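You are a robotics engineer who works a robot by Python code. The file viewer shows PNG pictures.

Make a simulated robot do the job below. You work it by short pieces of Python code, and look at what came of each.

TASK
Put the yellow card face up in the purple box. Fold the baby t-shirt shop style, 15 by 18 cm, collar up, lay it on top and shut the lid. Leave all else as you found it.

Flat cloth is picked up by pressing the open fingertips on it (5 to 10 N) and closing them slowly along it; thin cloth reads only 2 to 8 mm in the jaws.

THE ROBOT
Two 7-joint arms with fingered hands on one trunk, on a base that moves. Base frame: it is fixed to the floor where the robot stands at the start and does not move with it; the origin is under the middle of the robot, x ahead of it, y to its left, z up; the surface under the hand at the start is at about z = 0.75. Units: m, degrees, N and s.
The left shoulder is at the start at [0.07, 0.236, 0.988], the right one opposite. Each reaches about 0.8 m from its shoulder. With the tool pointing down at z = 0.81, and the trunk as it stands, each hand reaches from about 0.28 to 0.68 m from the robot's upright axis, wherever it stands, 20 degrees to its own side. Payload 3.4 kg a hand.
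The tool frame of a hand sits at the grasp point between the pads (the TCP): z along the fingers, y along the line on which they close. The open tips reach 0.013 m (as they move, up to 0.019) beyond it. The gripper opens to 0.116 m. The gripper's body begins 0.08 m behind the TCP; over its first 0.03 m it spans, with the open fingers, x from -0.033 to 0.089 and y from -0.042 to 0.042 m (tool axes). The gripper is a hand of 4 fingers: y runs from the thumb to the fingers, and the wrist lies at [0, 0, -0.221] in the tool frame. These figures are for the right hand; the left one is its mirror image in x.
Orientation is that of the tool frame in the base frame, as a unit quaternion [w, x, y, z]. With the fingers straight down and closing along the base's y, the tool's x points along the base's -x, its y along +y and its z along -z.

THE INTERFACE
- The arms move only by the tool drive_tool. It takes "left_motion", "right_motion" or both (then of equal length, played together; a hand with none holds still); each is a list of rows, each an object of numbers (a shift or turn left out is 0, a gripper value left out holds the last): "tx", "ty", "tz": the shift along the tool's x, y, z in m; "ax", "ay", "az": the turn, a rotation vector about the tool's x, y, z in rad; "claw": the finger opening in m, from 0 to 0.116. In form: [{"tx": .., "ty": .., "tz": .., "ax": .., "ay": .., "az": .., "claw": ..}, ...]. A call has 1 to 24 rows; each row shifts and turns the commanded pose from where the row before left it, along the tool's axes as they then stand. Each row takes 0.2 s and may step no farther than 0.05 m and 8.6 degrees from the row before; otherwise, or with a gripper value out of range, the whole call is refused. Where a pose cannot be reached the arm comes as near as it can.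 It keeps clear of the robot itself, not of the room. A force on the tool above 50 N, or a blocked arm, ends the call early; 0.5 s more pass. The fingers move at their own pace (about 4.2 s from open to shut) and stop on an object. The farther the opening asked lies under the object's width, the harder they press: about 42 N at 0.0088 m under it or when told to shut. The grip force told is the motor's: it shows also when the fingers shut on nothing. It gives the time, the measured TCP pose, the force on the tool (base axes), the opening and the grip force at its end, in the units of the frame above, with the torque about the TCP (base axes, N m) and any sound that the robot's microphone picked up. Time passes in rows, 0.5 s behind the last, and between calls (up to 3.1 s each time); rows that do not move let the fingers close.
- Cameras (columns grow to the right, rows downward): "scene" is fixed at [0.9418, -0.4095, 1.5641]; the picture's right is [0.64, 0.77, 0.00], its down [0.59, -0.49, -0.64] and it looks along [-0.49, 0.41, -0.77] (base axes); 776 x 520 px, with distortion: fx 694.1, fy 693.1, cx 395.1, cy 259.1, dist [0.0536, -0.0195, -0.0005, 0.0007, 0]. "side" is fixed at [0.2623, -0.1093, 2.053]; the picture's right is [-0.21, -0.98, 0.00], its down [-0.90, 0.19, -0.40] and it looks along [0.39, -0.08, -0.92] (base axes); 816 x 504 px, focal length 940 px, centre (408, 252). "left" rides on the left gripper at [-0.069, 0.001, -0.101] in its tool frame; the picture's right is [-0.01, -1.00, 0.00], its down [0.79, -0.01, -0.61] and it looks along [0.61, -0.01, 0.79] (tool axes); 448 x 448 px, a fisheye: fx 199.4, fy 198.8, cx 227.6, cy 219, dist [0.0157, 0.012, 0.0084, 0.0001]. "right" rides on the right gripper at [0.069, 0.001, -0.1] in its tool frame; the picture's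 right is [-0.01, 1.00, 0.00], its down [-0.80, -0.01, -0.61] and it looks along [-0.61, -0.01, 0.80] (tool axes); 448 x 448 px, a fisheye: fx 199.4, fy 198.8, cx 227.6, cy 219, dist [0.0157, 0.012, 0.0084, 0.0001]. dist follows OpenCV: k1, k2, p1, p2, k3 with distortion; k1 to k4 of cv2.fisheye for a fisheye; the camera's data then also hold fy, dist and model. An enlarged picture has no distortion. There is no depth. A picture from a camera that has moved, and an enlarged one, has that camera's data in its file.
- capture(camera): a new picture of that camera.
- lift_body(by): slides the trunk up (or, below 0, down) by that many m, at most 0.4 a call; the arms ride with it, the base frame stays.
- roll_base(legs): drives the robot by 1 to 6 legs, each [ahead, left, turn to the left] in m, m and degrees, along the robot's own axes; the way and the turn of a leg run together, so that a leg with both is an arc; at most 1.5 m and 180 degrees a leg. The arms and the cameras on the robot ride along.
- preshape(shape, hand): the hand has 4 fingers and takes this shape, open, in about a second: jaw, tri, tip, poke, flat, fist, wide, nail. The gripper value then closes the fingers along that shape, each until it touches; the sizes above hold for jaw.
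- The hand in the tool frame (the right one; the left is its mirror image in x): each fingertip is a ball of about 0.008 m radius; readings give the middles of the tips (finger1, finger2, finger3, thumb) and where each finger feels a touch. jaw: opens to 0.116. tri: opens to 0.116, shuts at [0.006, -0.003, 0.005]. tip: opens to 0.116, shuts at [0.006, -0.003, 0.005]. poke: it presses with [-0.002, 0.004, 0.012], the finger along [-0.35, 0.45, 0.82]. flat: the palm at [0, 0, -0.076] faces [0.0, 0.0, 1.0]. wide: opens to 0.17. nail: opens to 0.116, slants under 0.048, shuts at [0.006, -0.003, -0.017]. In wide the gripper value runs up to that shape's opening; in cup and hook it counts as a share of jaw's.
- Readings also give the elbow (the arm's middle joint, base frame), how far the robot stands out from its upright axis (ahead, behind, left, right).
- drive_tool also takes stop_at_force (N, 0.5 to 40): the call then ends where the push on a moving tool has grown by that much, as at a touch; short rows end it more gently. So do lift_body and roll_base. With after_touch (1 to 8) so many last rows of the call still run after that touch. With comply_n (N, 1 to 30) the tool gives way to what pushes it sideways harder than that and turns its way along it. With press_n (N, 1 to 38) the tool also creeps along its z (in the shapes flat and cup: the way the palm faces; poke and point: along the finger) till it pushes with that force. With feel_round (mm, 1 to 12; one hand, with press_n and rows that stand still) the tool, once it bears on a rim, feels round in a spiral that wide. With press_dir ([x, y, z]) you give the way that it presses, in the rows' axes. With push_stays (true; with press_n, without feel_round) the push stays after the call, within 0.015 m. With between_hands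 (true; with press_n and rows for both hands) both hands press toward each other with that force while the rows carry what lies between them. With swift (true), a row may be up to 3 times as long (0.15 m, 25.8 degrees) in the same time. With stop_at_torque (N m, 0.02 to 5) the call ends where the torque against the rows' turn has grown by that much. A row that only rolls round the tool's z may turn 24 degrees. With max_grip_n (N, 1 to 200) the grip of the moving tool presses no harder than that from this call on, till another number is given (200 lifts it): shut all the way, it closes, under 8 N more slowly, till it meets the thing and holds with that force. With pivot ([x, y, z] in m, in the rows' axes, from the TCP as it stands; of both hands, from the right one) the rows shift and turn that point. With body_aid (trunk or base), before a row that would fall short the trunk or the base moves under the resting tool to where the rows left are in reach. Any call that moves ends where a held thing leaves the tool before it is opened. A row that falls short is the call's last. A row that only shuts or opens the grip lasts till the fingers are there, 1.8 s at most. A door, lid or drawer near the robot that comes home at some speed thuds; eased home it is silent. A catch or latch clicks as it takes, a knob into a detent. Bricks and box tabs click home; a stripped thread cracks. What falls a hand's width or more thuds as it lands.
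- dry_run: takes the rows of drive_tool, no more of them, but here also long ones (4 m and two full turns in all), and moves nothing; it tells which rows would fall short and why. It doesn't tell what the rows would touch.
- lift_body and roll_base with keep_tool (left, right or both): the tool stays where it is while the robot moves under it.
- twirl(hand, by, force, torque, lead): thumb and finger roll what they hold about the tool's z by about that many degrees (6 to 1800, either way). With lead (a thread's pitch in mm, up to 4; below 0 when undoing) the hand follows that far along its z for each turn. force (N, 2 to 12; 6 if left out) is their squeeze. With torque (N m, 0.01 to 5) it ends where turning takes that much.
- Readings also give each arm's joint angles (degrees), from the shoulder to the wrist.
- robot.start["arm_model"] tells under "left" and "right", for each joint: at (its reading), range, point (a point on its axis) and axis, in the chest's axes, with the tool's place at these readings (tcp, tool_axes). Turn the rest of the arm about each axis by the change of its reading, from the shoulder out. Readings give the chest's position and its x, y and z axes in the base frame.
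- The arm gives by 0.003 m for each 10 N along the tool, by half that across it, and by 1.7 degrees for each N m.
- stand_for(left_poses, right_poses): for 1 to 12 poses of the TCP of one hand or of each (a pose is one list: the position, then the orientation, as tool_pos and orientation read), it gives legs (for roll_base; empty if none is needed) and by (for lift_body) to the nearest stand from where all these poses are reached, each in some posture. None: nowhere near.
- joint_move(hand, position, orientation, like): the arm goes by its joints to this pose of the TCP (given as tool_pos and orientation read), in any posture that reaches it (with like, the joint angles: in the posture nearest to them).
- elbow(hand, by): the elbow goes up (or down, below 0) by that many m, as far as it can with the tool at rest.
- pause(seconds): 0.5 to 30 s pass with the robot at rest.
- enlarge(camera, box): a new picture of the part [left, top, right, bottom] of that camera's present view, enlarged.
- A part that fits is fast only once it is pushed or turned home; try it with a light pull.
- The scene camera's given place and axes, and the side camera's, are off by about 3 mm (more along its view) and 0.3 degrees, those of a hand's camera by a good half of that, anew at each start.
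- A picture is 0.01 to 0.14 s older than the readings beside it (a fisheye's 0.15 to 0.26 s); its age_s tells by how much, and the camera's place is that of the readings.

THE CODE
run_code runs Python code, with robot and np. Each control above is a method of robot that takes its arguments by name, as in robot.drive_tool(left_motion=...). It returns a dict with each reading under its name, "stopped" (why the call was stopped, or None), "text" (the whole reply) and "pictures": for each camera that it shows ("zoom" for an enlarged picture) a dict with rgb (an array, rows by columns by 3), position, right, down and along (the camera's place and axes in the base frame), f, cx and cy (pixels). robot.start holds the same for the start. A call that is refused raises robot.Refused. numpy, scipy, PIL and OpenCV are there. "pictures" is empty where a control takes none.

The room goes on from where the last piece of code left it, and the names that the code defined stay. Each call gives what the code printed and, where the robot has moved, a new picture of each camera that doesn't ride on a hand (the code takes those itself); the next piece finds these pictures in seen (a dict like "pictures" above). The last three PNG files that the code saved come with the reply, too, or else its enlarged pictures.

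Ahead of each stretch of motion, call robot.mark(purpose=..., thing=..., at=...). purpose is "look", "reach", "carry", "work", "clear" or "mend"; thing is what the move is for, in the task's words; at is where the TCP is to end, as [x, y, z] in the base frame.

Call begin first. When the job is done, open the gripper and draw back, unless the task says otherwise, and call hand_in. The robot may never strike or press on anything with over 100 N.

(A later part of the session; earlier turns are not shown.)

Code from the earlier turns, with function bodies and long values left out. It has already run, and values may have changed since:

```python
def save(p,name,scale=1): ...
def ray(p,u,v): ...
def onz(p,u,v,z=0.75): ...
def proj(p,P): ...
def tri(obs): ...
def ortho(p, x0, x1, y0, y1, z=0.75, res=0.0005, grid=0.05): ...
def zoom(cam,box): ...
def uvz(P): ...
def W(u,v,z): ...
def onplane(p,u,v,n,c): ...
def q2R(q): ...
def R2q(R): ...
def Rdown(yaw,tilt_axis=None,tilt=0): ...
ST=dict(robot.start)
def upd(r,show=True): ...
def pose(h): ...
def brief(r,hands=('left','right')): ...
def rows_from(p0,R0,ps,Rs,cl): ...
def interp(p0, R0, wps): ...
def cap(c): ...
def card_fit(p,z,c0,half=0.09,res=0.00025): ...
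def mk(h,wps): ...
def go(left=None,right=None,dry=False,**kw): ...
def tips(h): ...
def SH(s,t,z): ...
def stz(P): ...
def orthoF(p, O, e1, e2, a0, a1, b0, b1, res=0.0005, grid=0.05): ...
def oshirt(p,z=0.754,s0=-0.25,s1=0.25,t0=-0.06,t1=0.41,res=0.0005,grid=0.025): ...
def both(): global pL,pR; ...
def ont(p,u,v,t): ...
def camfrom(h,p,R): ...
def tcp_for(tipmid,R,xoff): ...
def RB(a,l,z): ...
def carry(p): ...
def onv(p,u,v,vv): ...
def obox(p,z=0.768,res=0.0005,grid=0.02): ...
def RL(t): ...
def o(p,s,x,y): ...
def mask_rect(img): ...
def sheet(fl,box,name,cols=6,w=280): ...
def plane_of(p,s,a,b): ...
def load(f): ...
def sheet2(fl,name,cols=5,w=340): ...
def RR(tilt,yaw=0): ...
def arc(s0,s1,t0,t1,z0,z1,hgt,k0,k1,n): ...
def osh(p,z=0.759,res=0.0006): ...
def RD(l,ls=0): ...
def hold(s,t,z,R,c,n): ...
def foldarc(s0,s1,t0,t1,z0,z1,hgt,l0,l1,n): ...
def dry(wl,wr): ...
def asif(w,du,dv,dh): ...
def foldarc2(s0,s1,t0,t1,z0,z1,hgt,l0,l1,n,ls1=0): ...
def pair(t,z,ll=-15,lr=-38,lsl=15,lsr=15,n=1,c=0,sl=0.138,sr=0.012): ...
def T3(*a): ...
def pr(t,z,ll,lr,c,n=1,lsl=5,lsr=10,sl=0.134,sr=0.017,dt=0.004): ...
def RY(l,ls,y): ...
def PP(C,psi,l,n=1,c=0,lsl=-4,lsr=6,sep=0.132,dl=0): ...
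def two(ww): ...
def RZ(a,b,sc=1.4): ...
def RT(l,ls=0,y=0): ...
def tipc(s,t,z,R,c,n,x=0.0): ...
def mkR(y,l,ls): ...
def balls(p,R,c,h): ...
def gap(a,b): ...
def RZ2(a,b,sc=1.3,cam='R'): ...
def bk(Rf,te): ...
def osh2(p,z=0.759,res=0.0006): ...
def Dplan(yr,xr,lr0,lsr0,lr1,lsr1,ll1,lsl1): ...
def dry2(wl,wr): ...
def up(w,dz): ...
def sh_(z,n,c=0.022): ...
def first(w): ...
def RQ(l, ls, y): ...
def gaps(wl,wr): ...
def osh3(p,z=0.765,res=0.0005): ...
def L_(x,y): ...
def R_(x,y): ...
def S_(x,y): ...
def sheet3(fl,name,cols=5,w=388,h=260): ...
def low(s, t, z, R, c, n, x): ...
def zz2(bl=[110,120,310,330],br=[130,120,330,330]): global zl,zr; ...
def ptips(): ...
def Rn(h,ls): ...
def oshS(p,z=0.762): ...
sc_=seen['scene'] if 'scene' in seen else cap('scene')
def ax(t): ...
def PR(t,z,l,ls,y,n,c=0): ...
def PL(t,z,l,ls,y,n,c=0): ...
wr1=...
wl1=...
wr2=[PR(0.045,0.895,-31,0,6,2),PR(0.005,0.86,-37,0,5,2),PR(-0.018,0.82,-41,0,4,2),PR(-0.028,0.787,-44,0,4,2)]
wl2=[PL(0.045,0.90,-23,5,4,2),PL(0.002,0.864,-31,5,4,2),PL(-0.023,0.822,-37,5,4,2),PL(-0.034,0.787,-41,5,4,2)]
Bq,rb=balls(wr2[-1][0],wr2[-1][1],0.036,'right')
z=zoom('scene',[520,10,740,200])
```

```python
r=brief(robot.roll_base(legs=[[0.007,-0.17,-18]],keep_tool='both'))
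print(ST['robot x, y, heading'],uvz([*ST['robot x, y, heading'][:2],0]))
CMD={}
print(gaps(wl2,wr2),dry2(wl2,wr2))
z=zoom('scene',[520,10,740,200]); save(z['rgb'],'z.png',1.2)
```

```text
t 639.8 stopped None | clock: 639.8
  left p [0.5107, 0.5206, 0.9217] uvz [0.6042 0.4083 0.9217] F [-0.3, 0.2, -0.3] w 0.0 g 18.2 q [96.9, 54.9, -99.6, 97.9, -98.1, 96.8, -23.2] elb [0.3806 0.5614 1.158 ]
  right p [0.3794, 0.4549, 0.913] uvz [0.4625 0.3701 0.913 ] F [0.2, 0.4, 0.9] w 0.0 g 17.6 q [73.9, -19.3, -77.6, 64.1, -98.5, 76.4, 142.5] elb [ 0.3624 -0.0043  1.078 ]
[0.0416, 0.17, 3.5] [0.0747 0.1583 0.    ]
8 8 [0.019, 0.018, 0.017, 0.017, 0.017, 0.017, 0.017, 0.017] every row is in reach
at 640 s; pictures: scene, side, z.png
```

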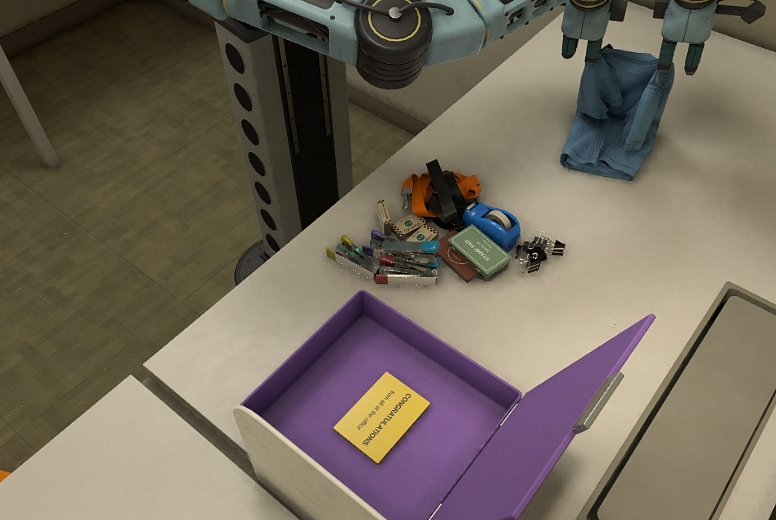

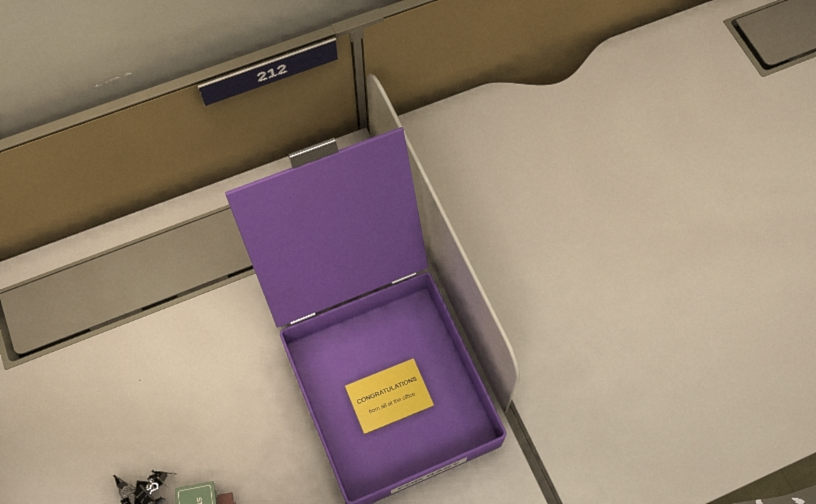

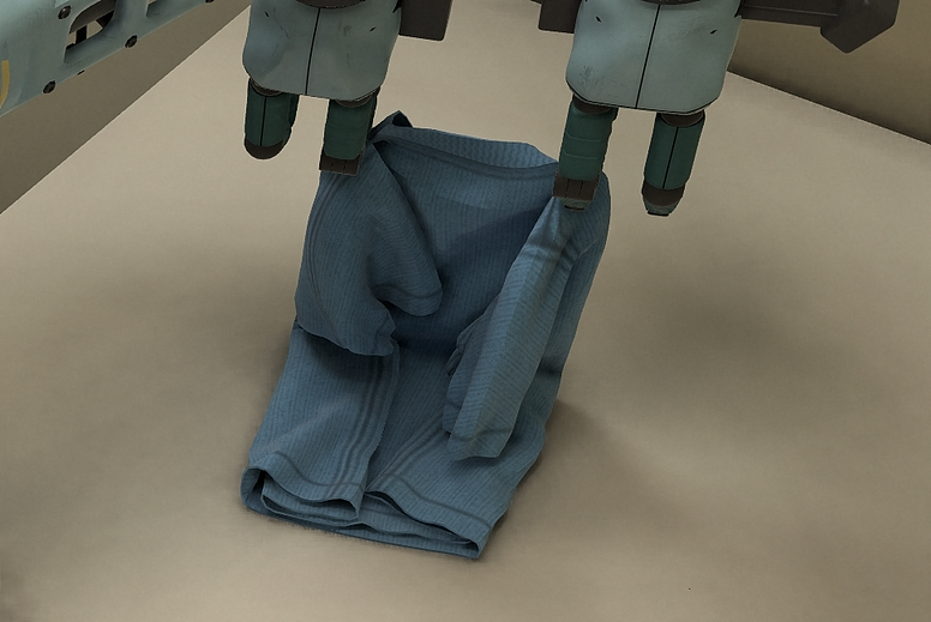

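```python
r=go(left=wl2[:3],right=wr2[:3])
z=zoom('scene',[520,50,720,220]); save(z['rgb'],'z.png',1.2)
```

```text
t 644.5 stopped None | clock: 644.5
  left p [0.5696, 0.4051, 0.8283] uvz [0.6389 0.2834 0.8283] F [1.0, 0.8, -0.1] w 0.0 g 17.7 q [83.4, 8.5, -107.7, 51.5, -103.5, 102.7, -20.0] elb [0.444  0.3566 1.101 ]
  right p [0.433, 0.3487, 0.8238] uvz [0.4938 0.2554 0.8238] F [-0.3, 1.4, 3.1] w 0.0 g 18.4 q [56.7, 8.1, -74.6, 78.9, -93.6, 64.1, 124.8] elb [ 0.3379 -0.13    0.997 ]
   left joints allow a turn about the tool's z of: [150.0, -190.0]
   right joints allow a turn about the tool's z of: [50.0, -290.0]
at 645 s; pictures: scene, side, z.png
```

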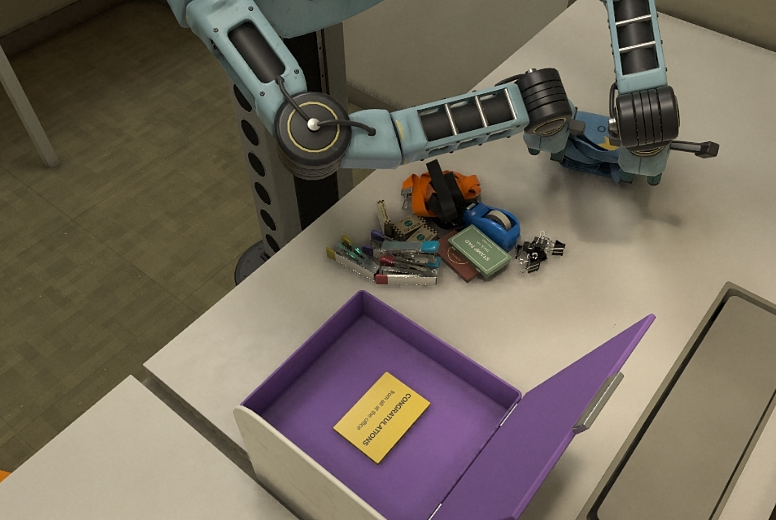

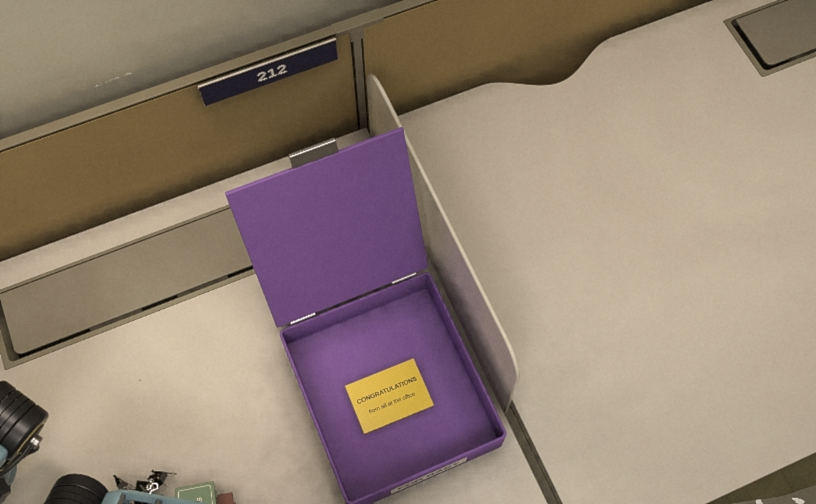

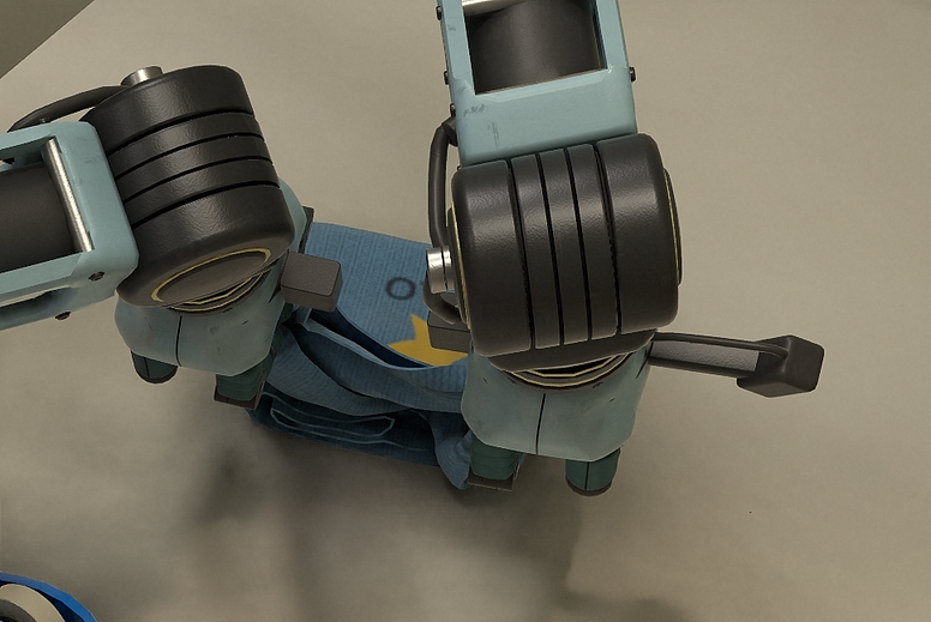

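```python
zz2([100,100,320,330],[130,100,350,330]); ptips()
```

```text
left [array([ 0.1852, -0.0168,  0.8302]), array([ 0.1474, -0.0171,  0.8269]), array([ 0.1495, -0.0312,  0.8186]), array([ 0.1862, -0.0253,  0.8248])]
right [array([-0.0005, -0.0166,  0.8222]), array([ 0.0377, -0.0126,  0.8265]), array([ 0.0388, -0.0253,  0.817 ]), array([ 0.0011, -0.026 ,  0.8168])]
at 647 s; pictures: zz.png
```

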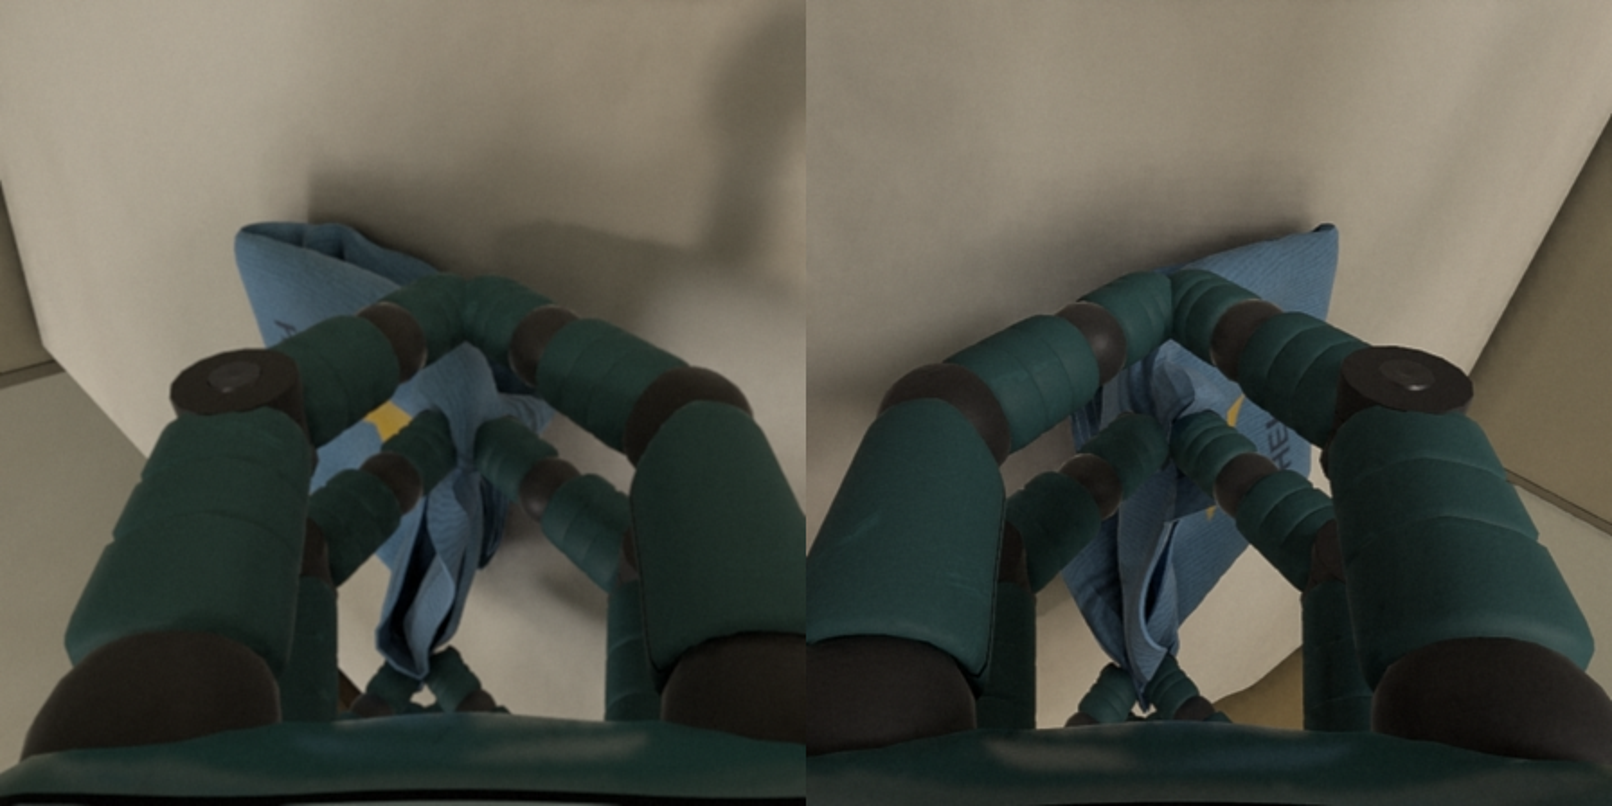

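```python
z2=zoom('scene',[560,135,650,200]); save(z2,'z.png',1.3)
zl2=zoom('left',[205,195,275,275]); save(zl2,'zl.png',1.8)
X_,e=tri([R_(1336,228),(z,312/1.2,224/1.2)]); print('near corner',stz(X_),e)
for zz in (0.765,0.775,0.785): print(zz,stz(onz(*L_(236,238),zz)),stz(onz(*R_(1336,228),zz)),stz(onz(z,400/1.2,238/1.2,zz)))
print('hem',stz(onz(z,247/1.2,420/1.2,0.755)),stz(onz(z,435/1.2,466/1.2,0.755)))
X_,e=tri([L_(553,412),(z,462/1.2,488/1.2)]); print('bulge',stz(X_),e)
```

```text
near corner [0.0235 0.1298 0.7683] [0.0012, 0.0012]
0.765 [0.143  0.1667 0.765 ] [0.0255 0.1379 0.765 ] [0.0653 0.1411 0.765 ]
0.775 [0.1486 0.1504 0.775 ] [0.0199 0.1205 0.775 ] [0.0668 0.1278 0.775 ]
0.785 [0.1542 0.1341 0.785 ] [0.0143 0.1031 0.785 ] [0.0682 0.1145 0.785 ]
hem [ 0.0374 -0.0076  0.755 ] [0.1238 0.0013 0.755 ]
bulge [ 0.1382 -0.0248  0.7727] [0.0023, 0.0023]
at 649 s; pictures: z.png, zl.png
```

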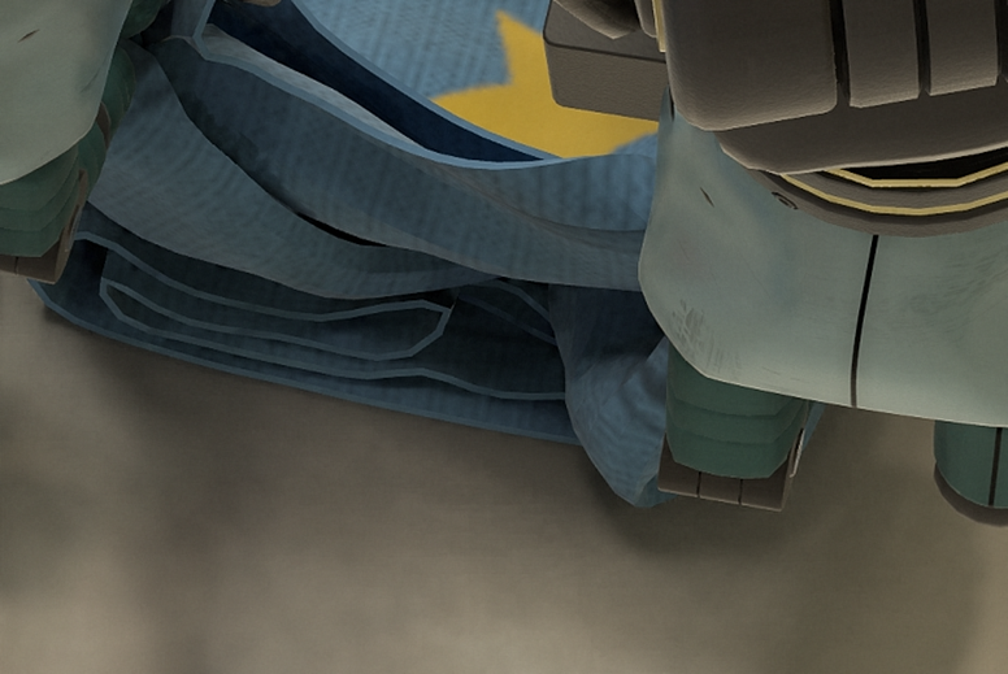

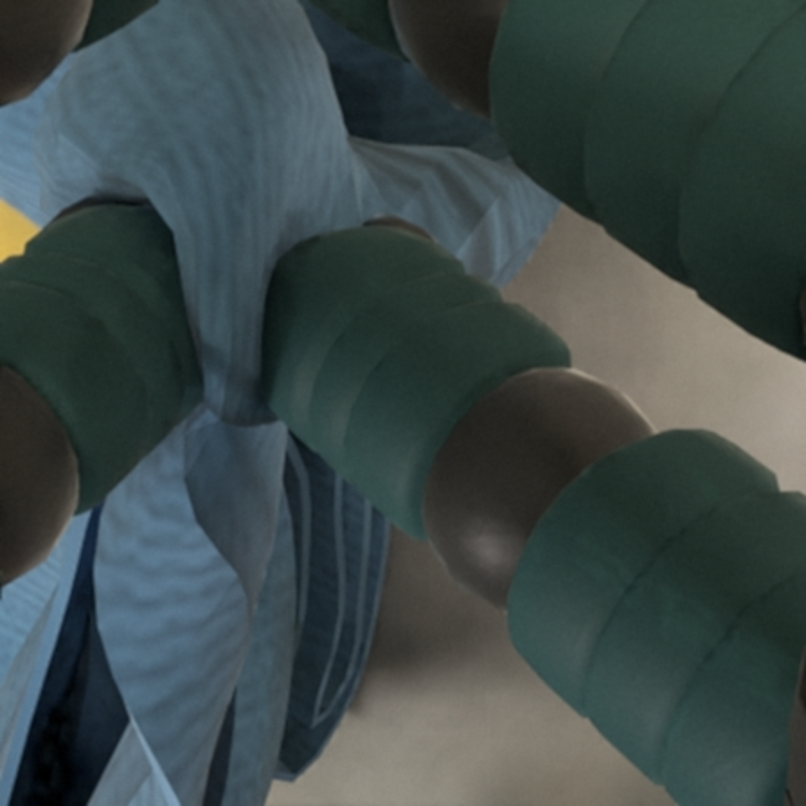

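```python
wr=[PR(0.015,0.868,-41,0,5,2),PR(0.06,0.908,-41,0,6,2),PR(0.105,0.922,-41,0,6,2)]
wl=[PL(0.014,0.872,-40,5,4,2),PL(0.062,0.913,-42,5,4,2),PL(0.11,0.928,-44,5,4,2)]
g=gaps(wl,wr); d=dry2(wl,wr); print(g,d)
if min(g)>0.012 and 'every row' in d:
    robot.mark(purpose='mend',thing='baby t-shirt: let the far sleeve hang straight',at=list(map(float,wr[-1][0])))
    r=go(left=wl,right=wr)
    z=zoom('scene',[520,10,740,200]); save(z['rgb'],'z.png',1.2)
```

```text
6 6 [0.017, 0.017, 0.017, 0.017, 0.017, 0.017] every row is in reach
t 652.8 stopped None | clock: 652.8
  left p [0.508, 0.5231, 0.9347] uvz [0.6021 0.4113 0.9347] F [0.9, 0.4, -0.1] w 0.0 g 18.1 q [107.1, 32.3, -122.6, 85.9, -93.9, 107.7, -17.1] elb [0.4267 0.4724 1.198 ]
  right p [0.3762, 0.4576, 0.9251] uvz [0.4599 0.3734 0.9251] F [-0.1, 1.6, 2.1] w 0.0 g 17.8 q [66.9, -10.9, -73.8, 73.7, -96.2, 67.0, 140.0] elb [ 0.3617 -0.043   1.045 ]
   left joints allow a turn about the tool's z of: [150.0, -190.0]
   right joints allow a turn about the tool's z of: [30.0, -310.0]
at 653 s; pictures: scene, side, z.png
```

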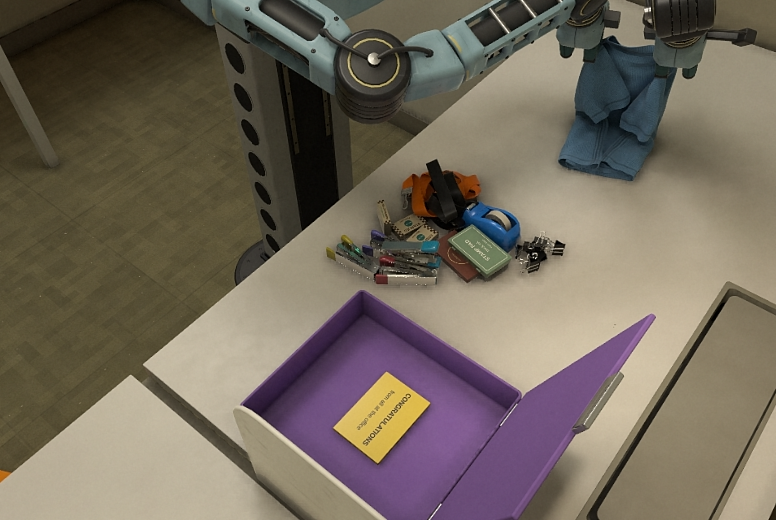

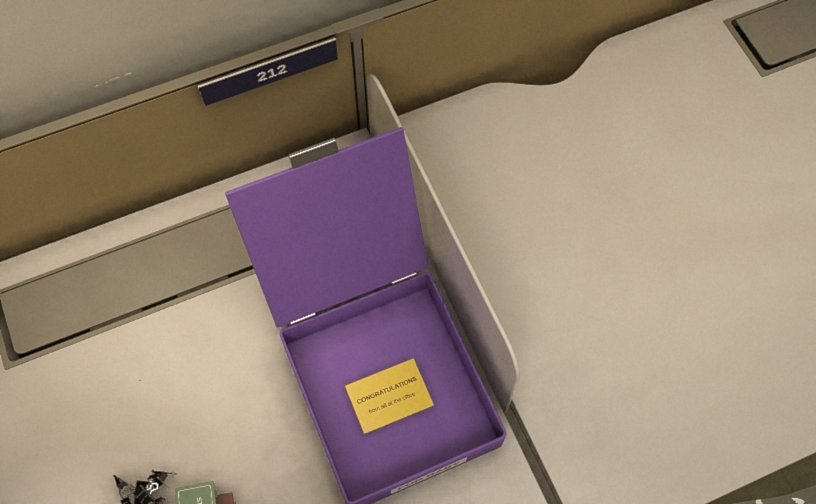

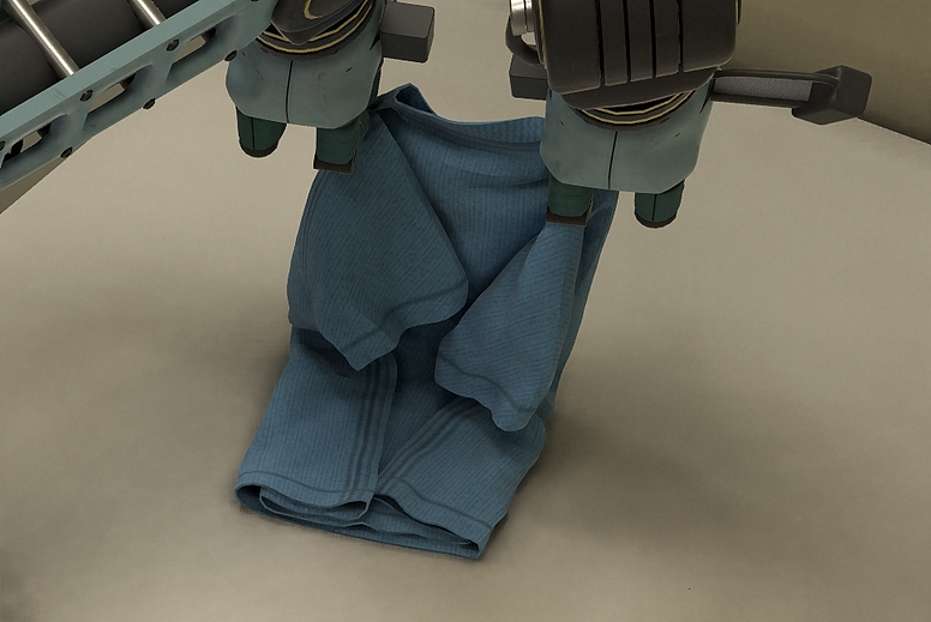

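```python
wr=[PR(0.110,0.884,-42,0,6,2),PR(0.065,0.884,-43,0,6,2),PR(0.012,0.870,-43,0,5,2),PR(-0.021,0.824,-43,0,4,2)]
wl=[PL(0.114,0.888,-44,5,4,2),PL(0.066,0.888,-43,5,4,2),PL(0.008,0.875,-42,5,4,2),PL(-0.027,0.826,-41,5,4,2)]
g=gaps(wl,wr); d=dry2(wl,wr); print(g,d)
if min(g)>0.012 and 'every row' in d:
    robot.mark(purpose='work',thing='baby t-shirt: fold the top half over to the hem',at=list(map(float,wr[-1][0])))
    r=go(left=wl,right=wr)
    z=zoom('scene',[520,50,720,220]); save(z['rgb'],'z.png',1.2)
```

```text
8 8 [0.017, 0.017, 0.017, 0.017, 0.017, 0.018, 0.017, 0.017] every row is in reach
t 657.4 stopped None | clock: 657.4
  left p [0.5713, 0.4011, 0.8324] uvz [0.6398 0.2791 0.8324] F [0.8, 1.1, 0.3] w 0.0 g 17.7 q [86.1, 0.9, -119.5, 42.9, -93.8, 101.7, -22.5] elb [0.4402 0.3227 1.108 ]
  right p [0.4336, 0.346, 0.8272] uvz [0.4939 0.2526 0.8272] F [0.5, 1.4, 2.6] w 0.0 g 18.3 q [55.9, 9.5, -73.8, 79.9, -92.2, 63.2, 123.4] elb [ 0.3345 -0.1364  0.994 ]
   left joints allow a turn about the tool's z of: [150.0, -190.0]
   right joints allow a turn about the tool's z of: [50.0, -290.0]
at 657 s; pictures: scene, side, z.png
```

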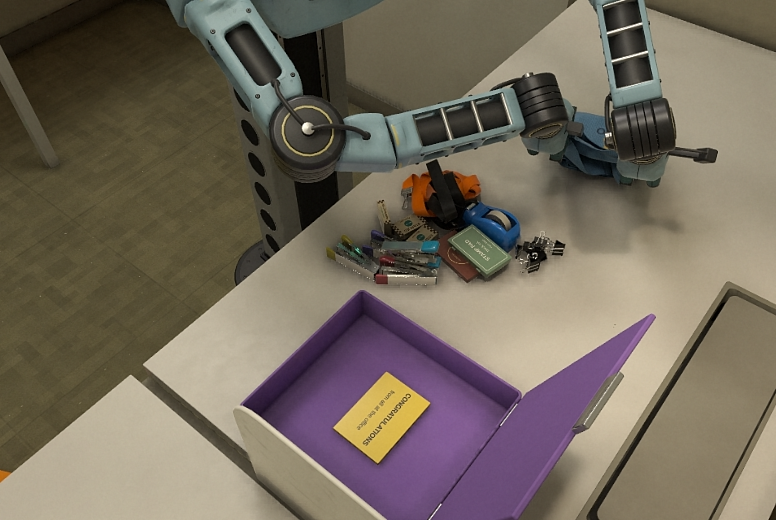

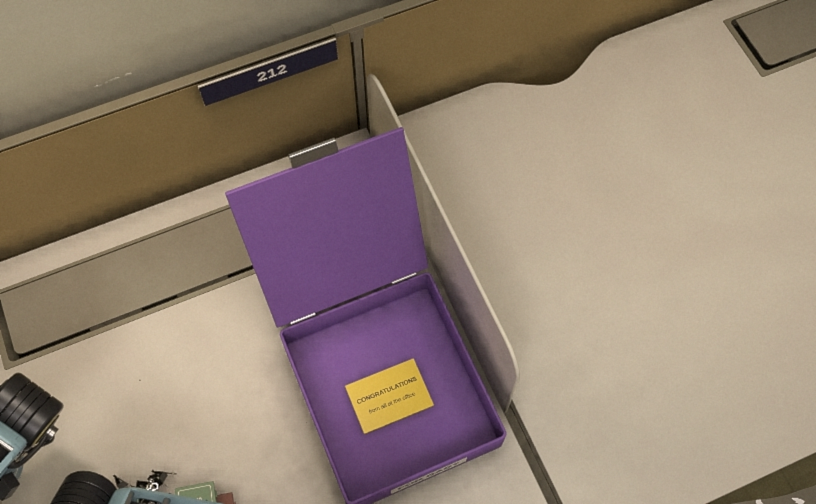

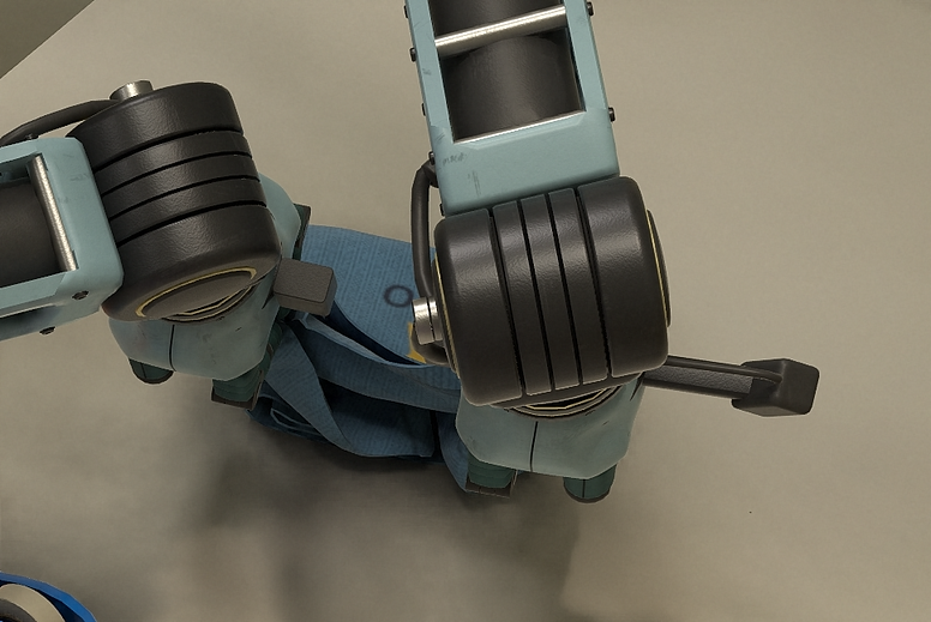

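```python
zz2([100,100,320,330],[130,100,350,330]); ptips()
z2=zoom('scene',[560,135,650,200]); save(z2,'z2.png',1.3)
```

```text
left [array([ 0.1851, -0.0212,  0.835 ]), array([ 0.1473, -0.0215,  0.8319]), array([ 0.1495, -0.035 ,  0.8225]), array([ 0.1862, -0.0292,  0.8289])]
right [array([-0.001 , -0.0193,  0.8258]), array([ 0.0372, -0.0154,  0.8304]), array([ 0.0383, -0.0278,  0.8205]), array([ 0.0006, -0.0285,  0.8201])]
at 660 s; pictures: zz.png, z2.png
```

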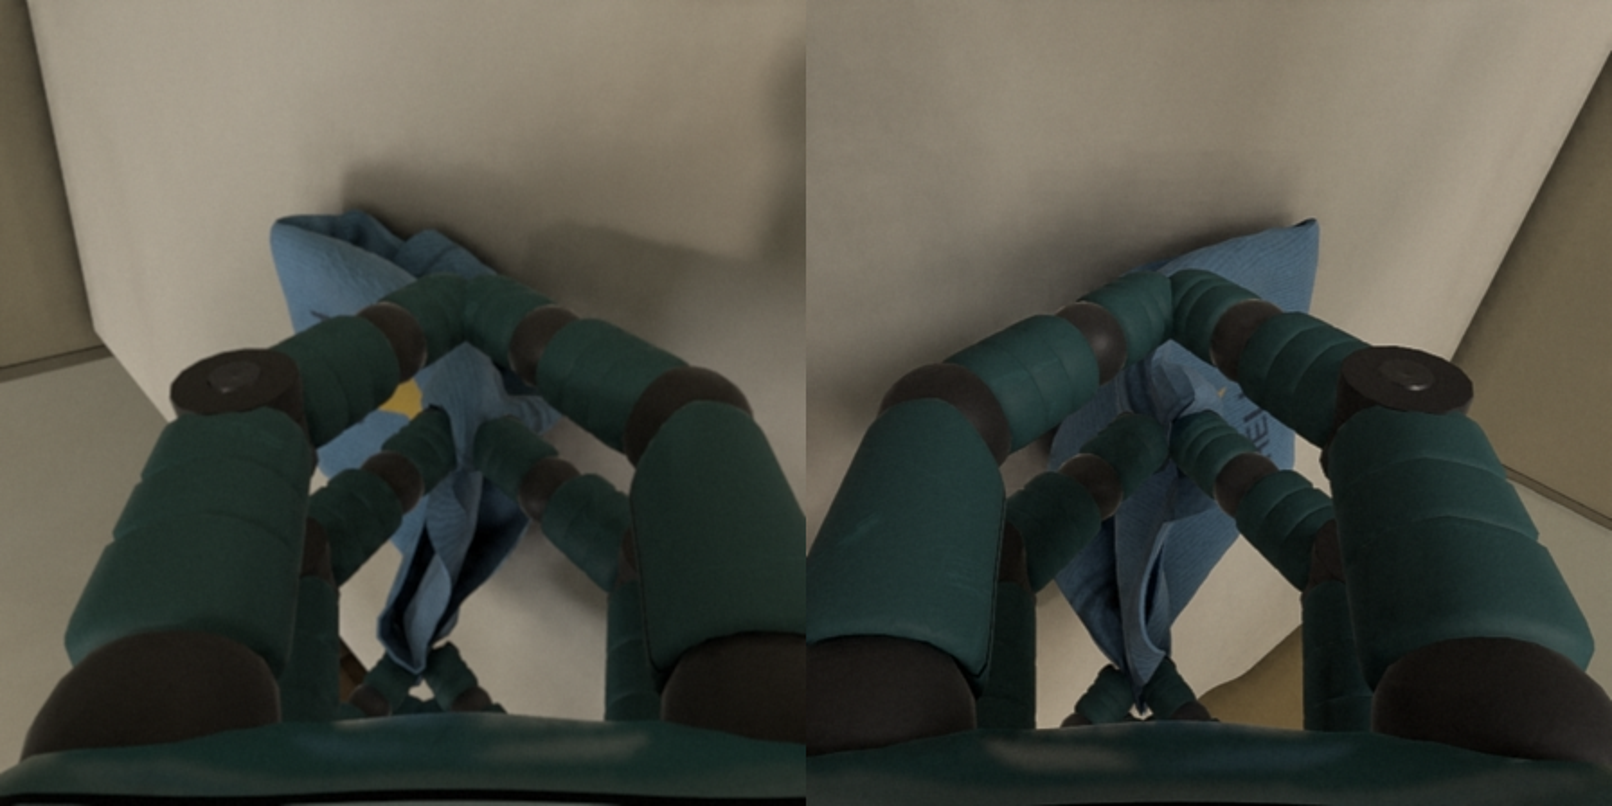

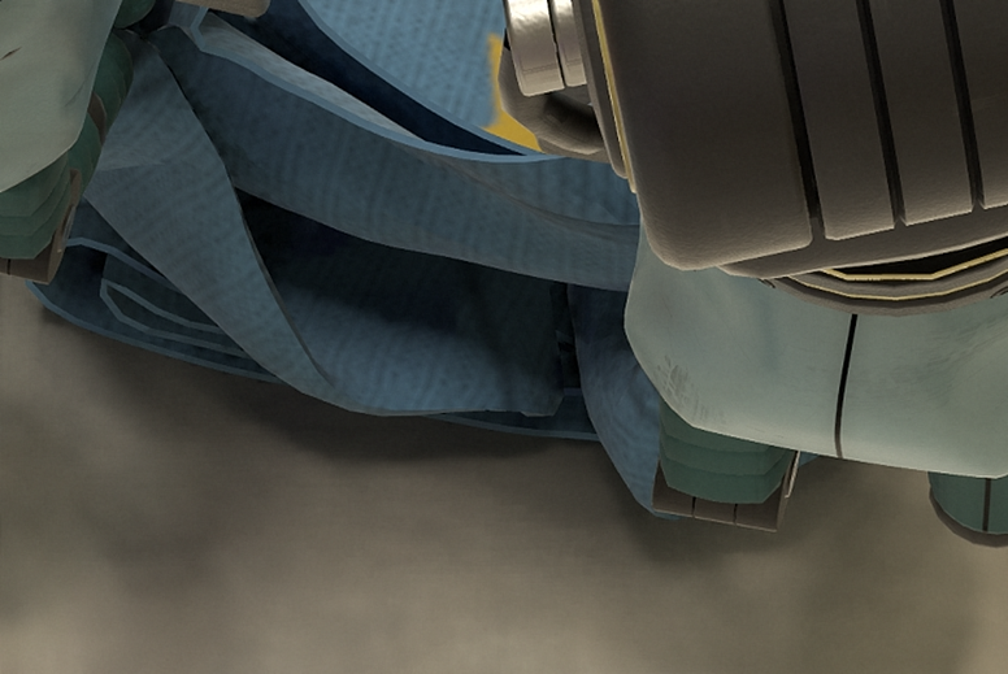

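```python
X_,e=tri([R_(1315,222),(z,303/1.2,226/1.2)]); print('near corner',stz(X_),e)
for zz in (0.765,0.775,0.785): print(zz,stz(onz(*L_(272,232),zz)),stz(onz(*R_(1315,222),zz)),stz(onz(z,390/1.2,236/1.2,zz)))
print('hem',stz(onz(z2,40/1.3,305/1.3,0.755)),stz(onz(z2,595/1.3,440/1.3,0.755)))
for zz in (0.765,0.775): print('sleeve',stz(onz(z2,360/1.3,412/1.3,zz)),stz(onz(z2,555/1.3,412/1.3,zz)),stz(onz(z2,655/1.3,515/1.3,zz)))
print('far side bulge',[stz(onz(*L_(430,231),zz)) for zz in (0.758,0.768)],[stz(onz(*L_(355,211),zz)) for zz in (0.758,0.768)])
```

```text
near corner [0.0211 0.1201 0.7723] [0.0006, 0.0006]
0.765 [0.1428 0.165  0.765 ] [0.0252 0.1339 0.765 ] [0.0605 0.1404 0.765 ]
0.775 [0.1485 0.148  0.775 ] [0.0196 0.1165 0.775 ] [0.062  0.1271 0.775 ]
0.785 [0.1542 0.1311 0.785 ] [0.014  0.0991 0.785 ] [0.0635 0.1138 0.785 ]
hem [ 0.038 -0.006  0.755] [0.1282 0.0034 0.755 ]
sleeve [ 0.0934 -0.0185  0.765 ] [ 0.1214 -0.0045  0.765 ] [ 0.1419 -0.0206  0.765 ]
sleeve [ 0.0946 -0.0298  0.775 ] [ 0.1221 -0.016   0.775 ] [ 0.1424 -0.0319  0.775 ]
far side bulge [array([0.1713, 0.0593, 0.758 ]), array([0.1749, 0.0497, 0.768 ])] [array([0.1673, 0.1066, 0.758 ]), array([0.1712, 0.094 , 0.768 ])]
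at 660 s; pictures: none, as the robot has not moved
```

```python
wr=[PR(-0.030,0.788,-45,0,4,3),PR(-0.031,0.788,-45,0,4,1,0.016),PR(-0.036,0.792,-45,0,4,2,0.036),PR(-0.036,0.792,-45,0,4,3,0.036)]
wl=[PL(-0.033,0.790,-42,5,4,3),PL(-0.034,0.790,-42,5,4,1,0.016),PL(-0.039,0.794,-42,5,4,2,0.036),PL(-0.039,0.794,-42,5,4,3,0.036)]
g=gaps(wl,wr); d=dry2(wl,wr); print(g,d)
if min(g)>0.012 and 'every row' in d:
    robot.mark(purpose='work',thing='baby t-shirt: lay the shoulders down',at=list(map(float,wr[-1][0])))
    r=go(left=wl,right=wr)
    z=zoom('scene',[520,50,720,220]); save(z['rgb'],'z.png',1.2)
```

```text
9 9 [0.017, 0.017, 0.017, 0.017, 0.017, 0.017, 0.017, 0.017, 0.017] every row is in reach
t 665.7 stopped None | clock: 665.7
  left p [0.5775, 0.3911, 0.7999] uvz [0.6439 0.2681 0.7999] F [0.9, 1.0, -0.2] w 0.0367 g 0.0 q [77.9, -9.0, -121.3, 23.0, -95.6, 99.2, -29.6] elb [0.419  0.2791 1.07  ]
  right p [0.4412, 0.3323, 0.7952] uvz [0.4986 0.2377 0.7952] F [-0.6, 1.5, 2.5] w 0.0367 g 0.1 q [52.4, 10.6, -73.3, 76.0, -90.2, 61.3, 115.9] elb [ 0.3245 -0.1405  0.98  ]
   left joints allow a turn about the tool's z of: [140.0, -210.0]
   right joints allow a turn about the tool's z of: [50.0, -280.0]
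at 666 s; pictures: scene, side, z.png
```

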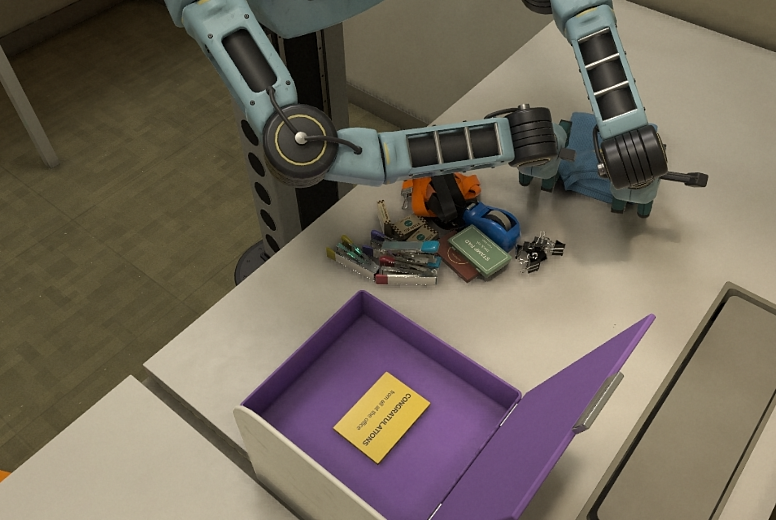

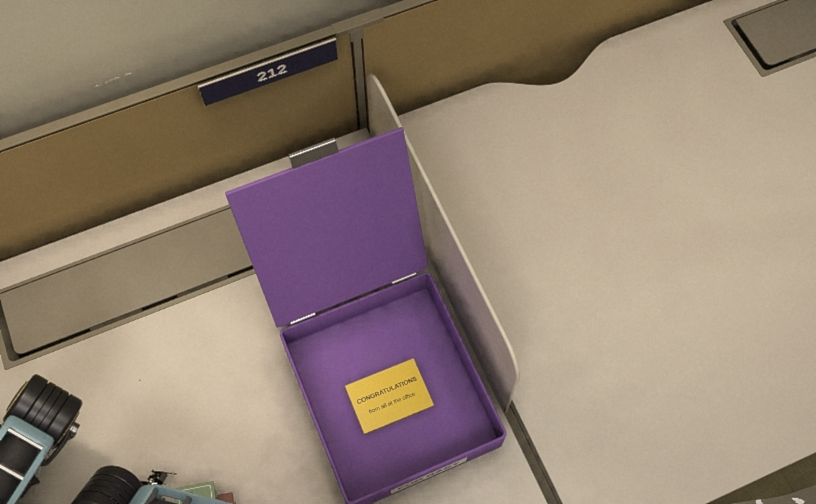

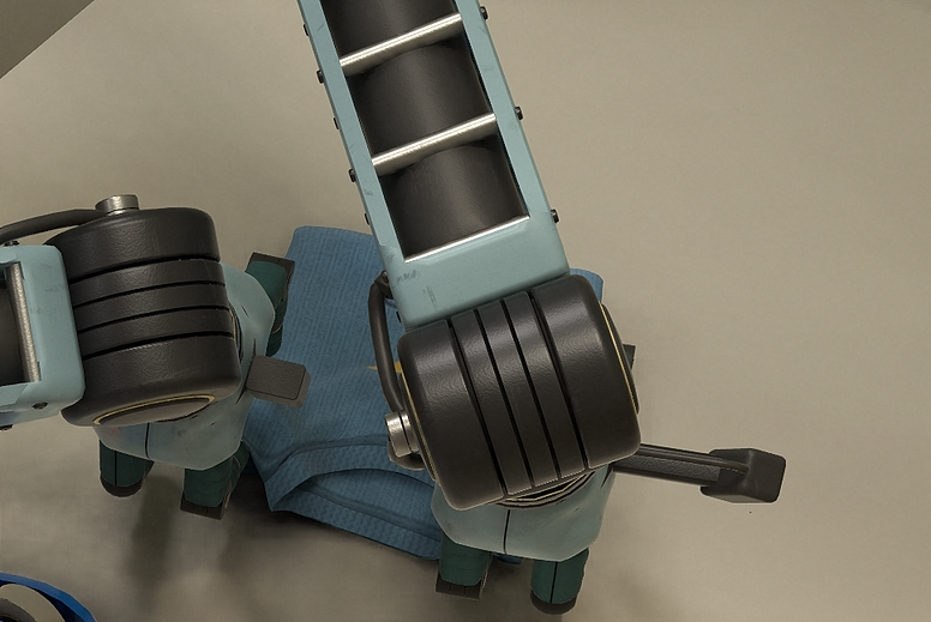

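```python
zz2([100,100,320,330],[130,100,350,330]); ptips()
```

```text
left [array([ 0.1842, -0.0202,  0.8156]), array([ 0.1474, -0.0218,  0.8112]), array([ 0.1539, -0.0611,  0.7772]), array([ 0.1913, -0.0581,  0.7815])]
right [array([-0.0005, -0.0215,  0.8099]), array([ 0.0377, -0.0204,  0.8116]), array([ 0.0412, -0.057 ,  0.7752]), array([ 0.0032, -0.0588,  0.7732])]
at 666 s; pictures: zz.png
```

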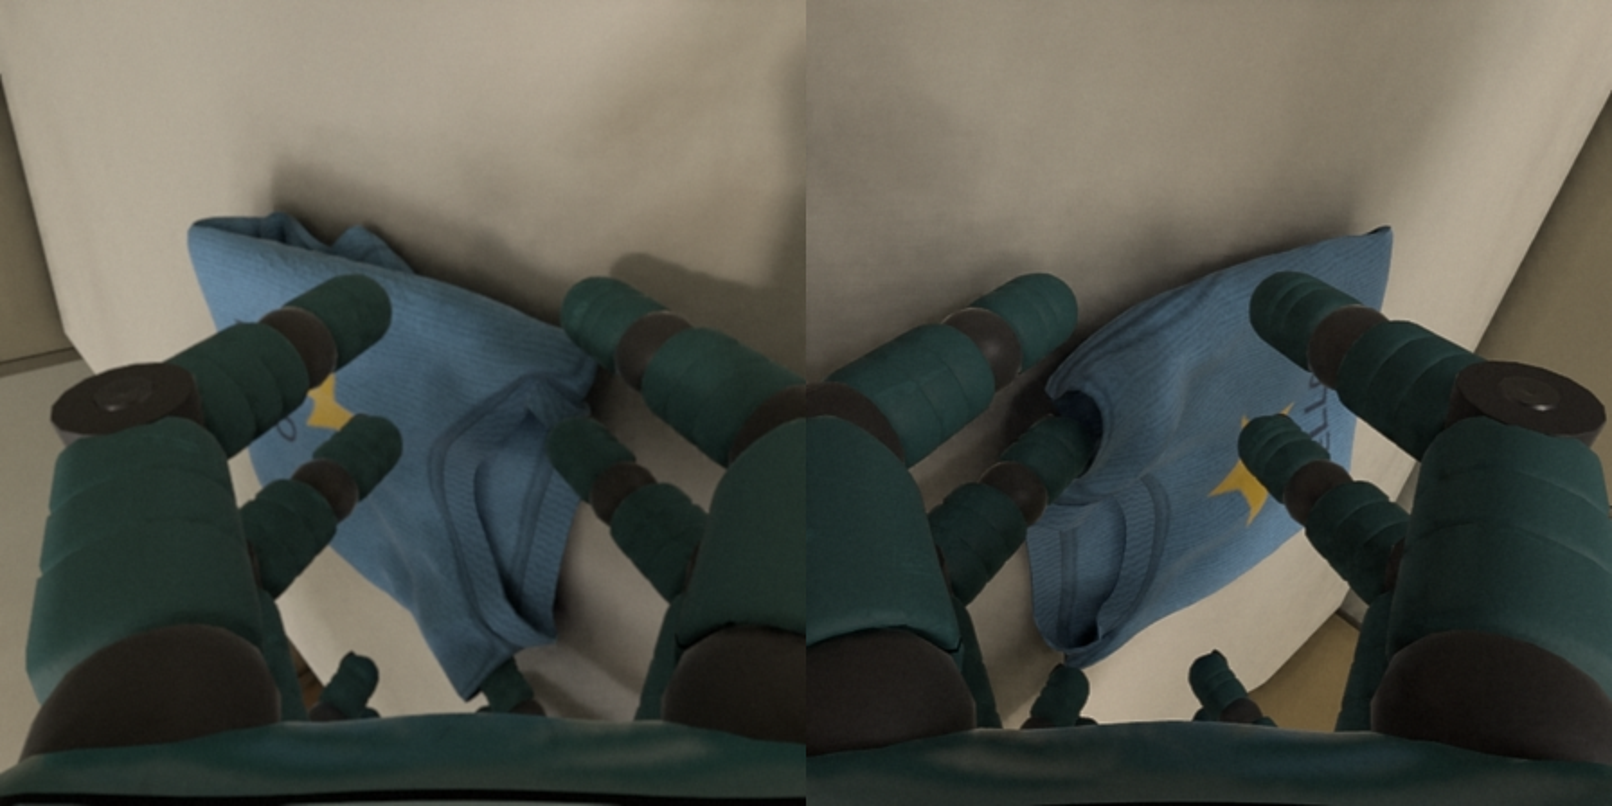

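```python
wr5=[PR(-0.056,0.795,-45,0,4,2,0.036),PR(-0.062,0.83,-40,1,8,2,0.036),tipc(0.0,-0.03,0.865,RT(-22,6,48),0.04,6,0),tipc(0.0,0.02,0.865,RT(0,8,94),0.05,7,0)]
wl5=[PL(-0.048,0.80,-40,5,4,2,0.036),PL(-0.050,0.83,-34,5,6,2,0.036),tipc(0.19,-0.02,0.865,RT(-18,0,48),0.04,6,0),tipc(0.185,0.035,0.865,RT(0,-5,94),0.05,7,0)]
g=gaps(wl5,wr5); d=dry2(wl5,wr5); print(g,d)
if min(g)>0.012 and 'every row' in d:
    robot.mark(purpose='reach',thing='folded baby t-shirt',at=list(map(float,wr5[-1][0])))
    r=go(left=wl5,right=wr5)
    z=zoom('scene',[530,90,690,215]); save(z['rgb'],'z.png',1.5)
```

```text
17 17 [0.017, 0.019, 0.02, 0.021, 0.031, 0.045, 0.062, 0.08, 0.085, 0.08, 0.068, 0.059, 0.053, 0.051, 0.053, 0.058, 0.058] every row is in reach
t 670.4 stopped None | clock: 670.4
  left p [0.5625, 0.4679, 0.8698] uvz [0.6445 0.3464 0.8698] F [-0.6, -0.2, -0.6] w 0.0497 g 0.2 q [94.7, 43.3, -106.2, 76.1, -79.8, 81.5, 55.1] elb [0.4124 0.5172 1.151 ]
  right p [0.3973, 0.3798, 0.8706] uvz [0.465  0.293  0.8706] F [0.0, 0.2, 0.0] w 0.0497 g 0.0 q [81.7, -17.4, -92.0, 74.3, -105.7, 85.8, 68.4] elb [ 0.3708 -0.0132  1.104 ]
   left joints allow a turn about the tool's z of: [220.0, -120.0]
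   right joints allow a turn about the tool's z of: [110.0, -240.0]
at 670 s; pictures: scene, side, z.png
```

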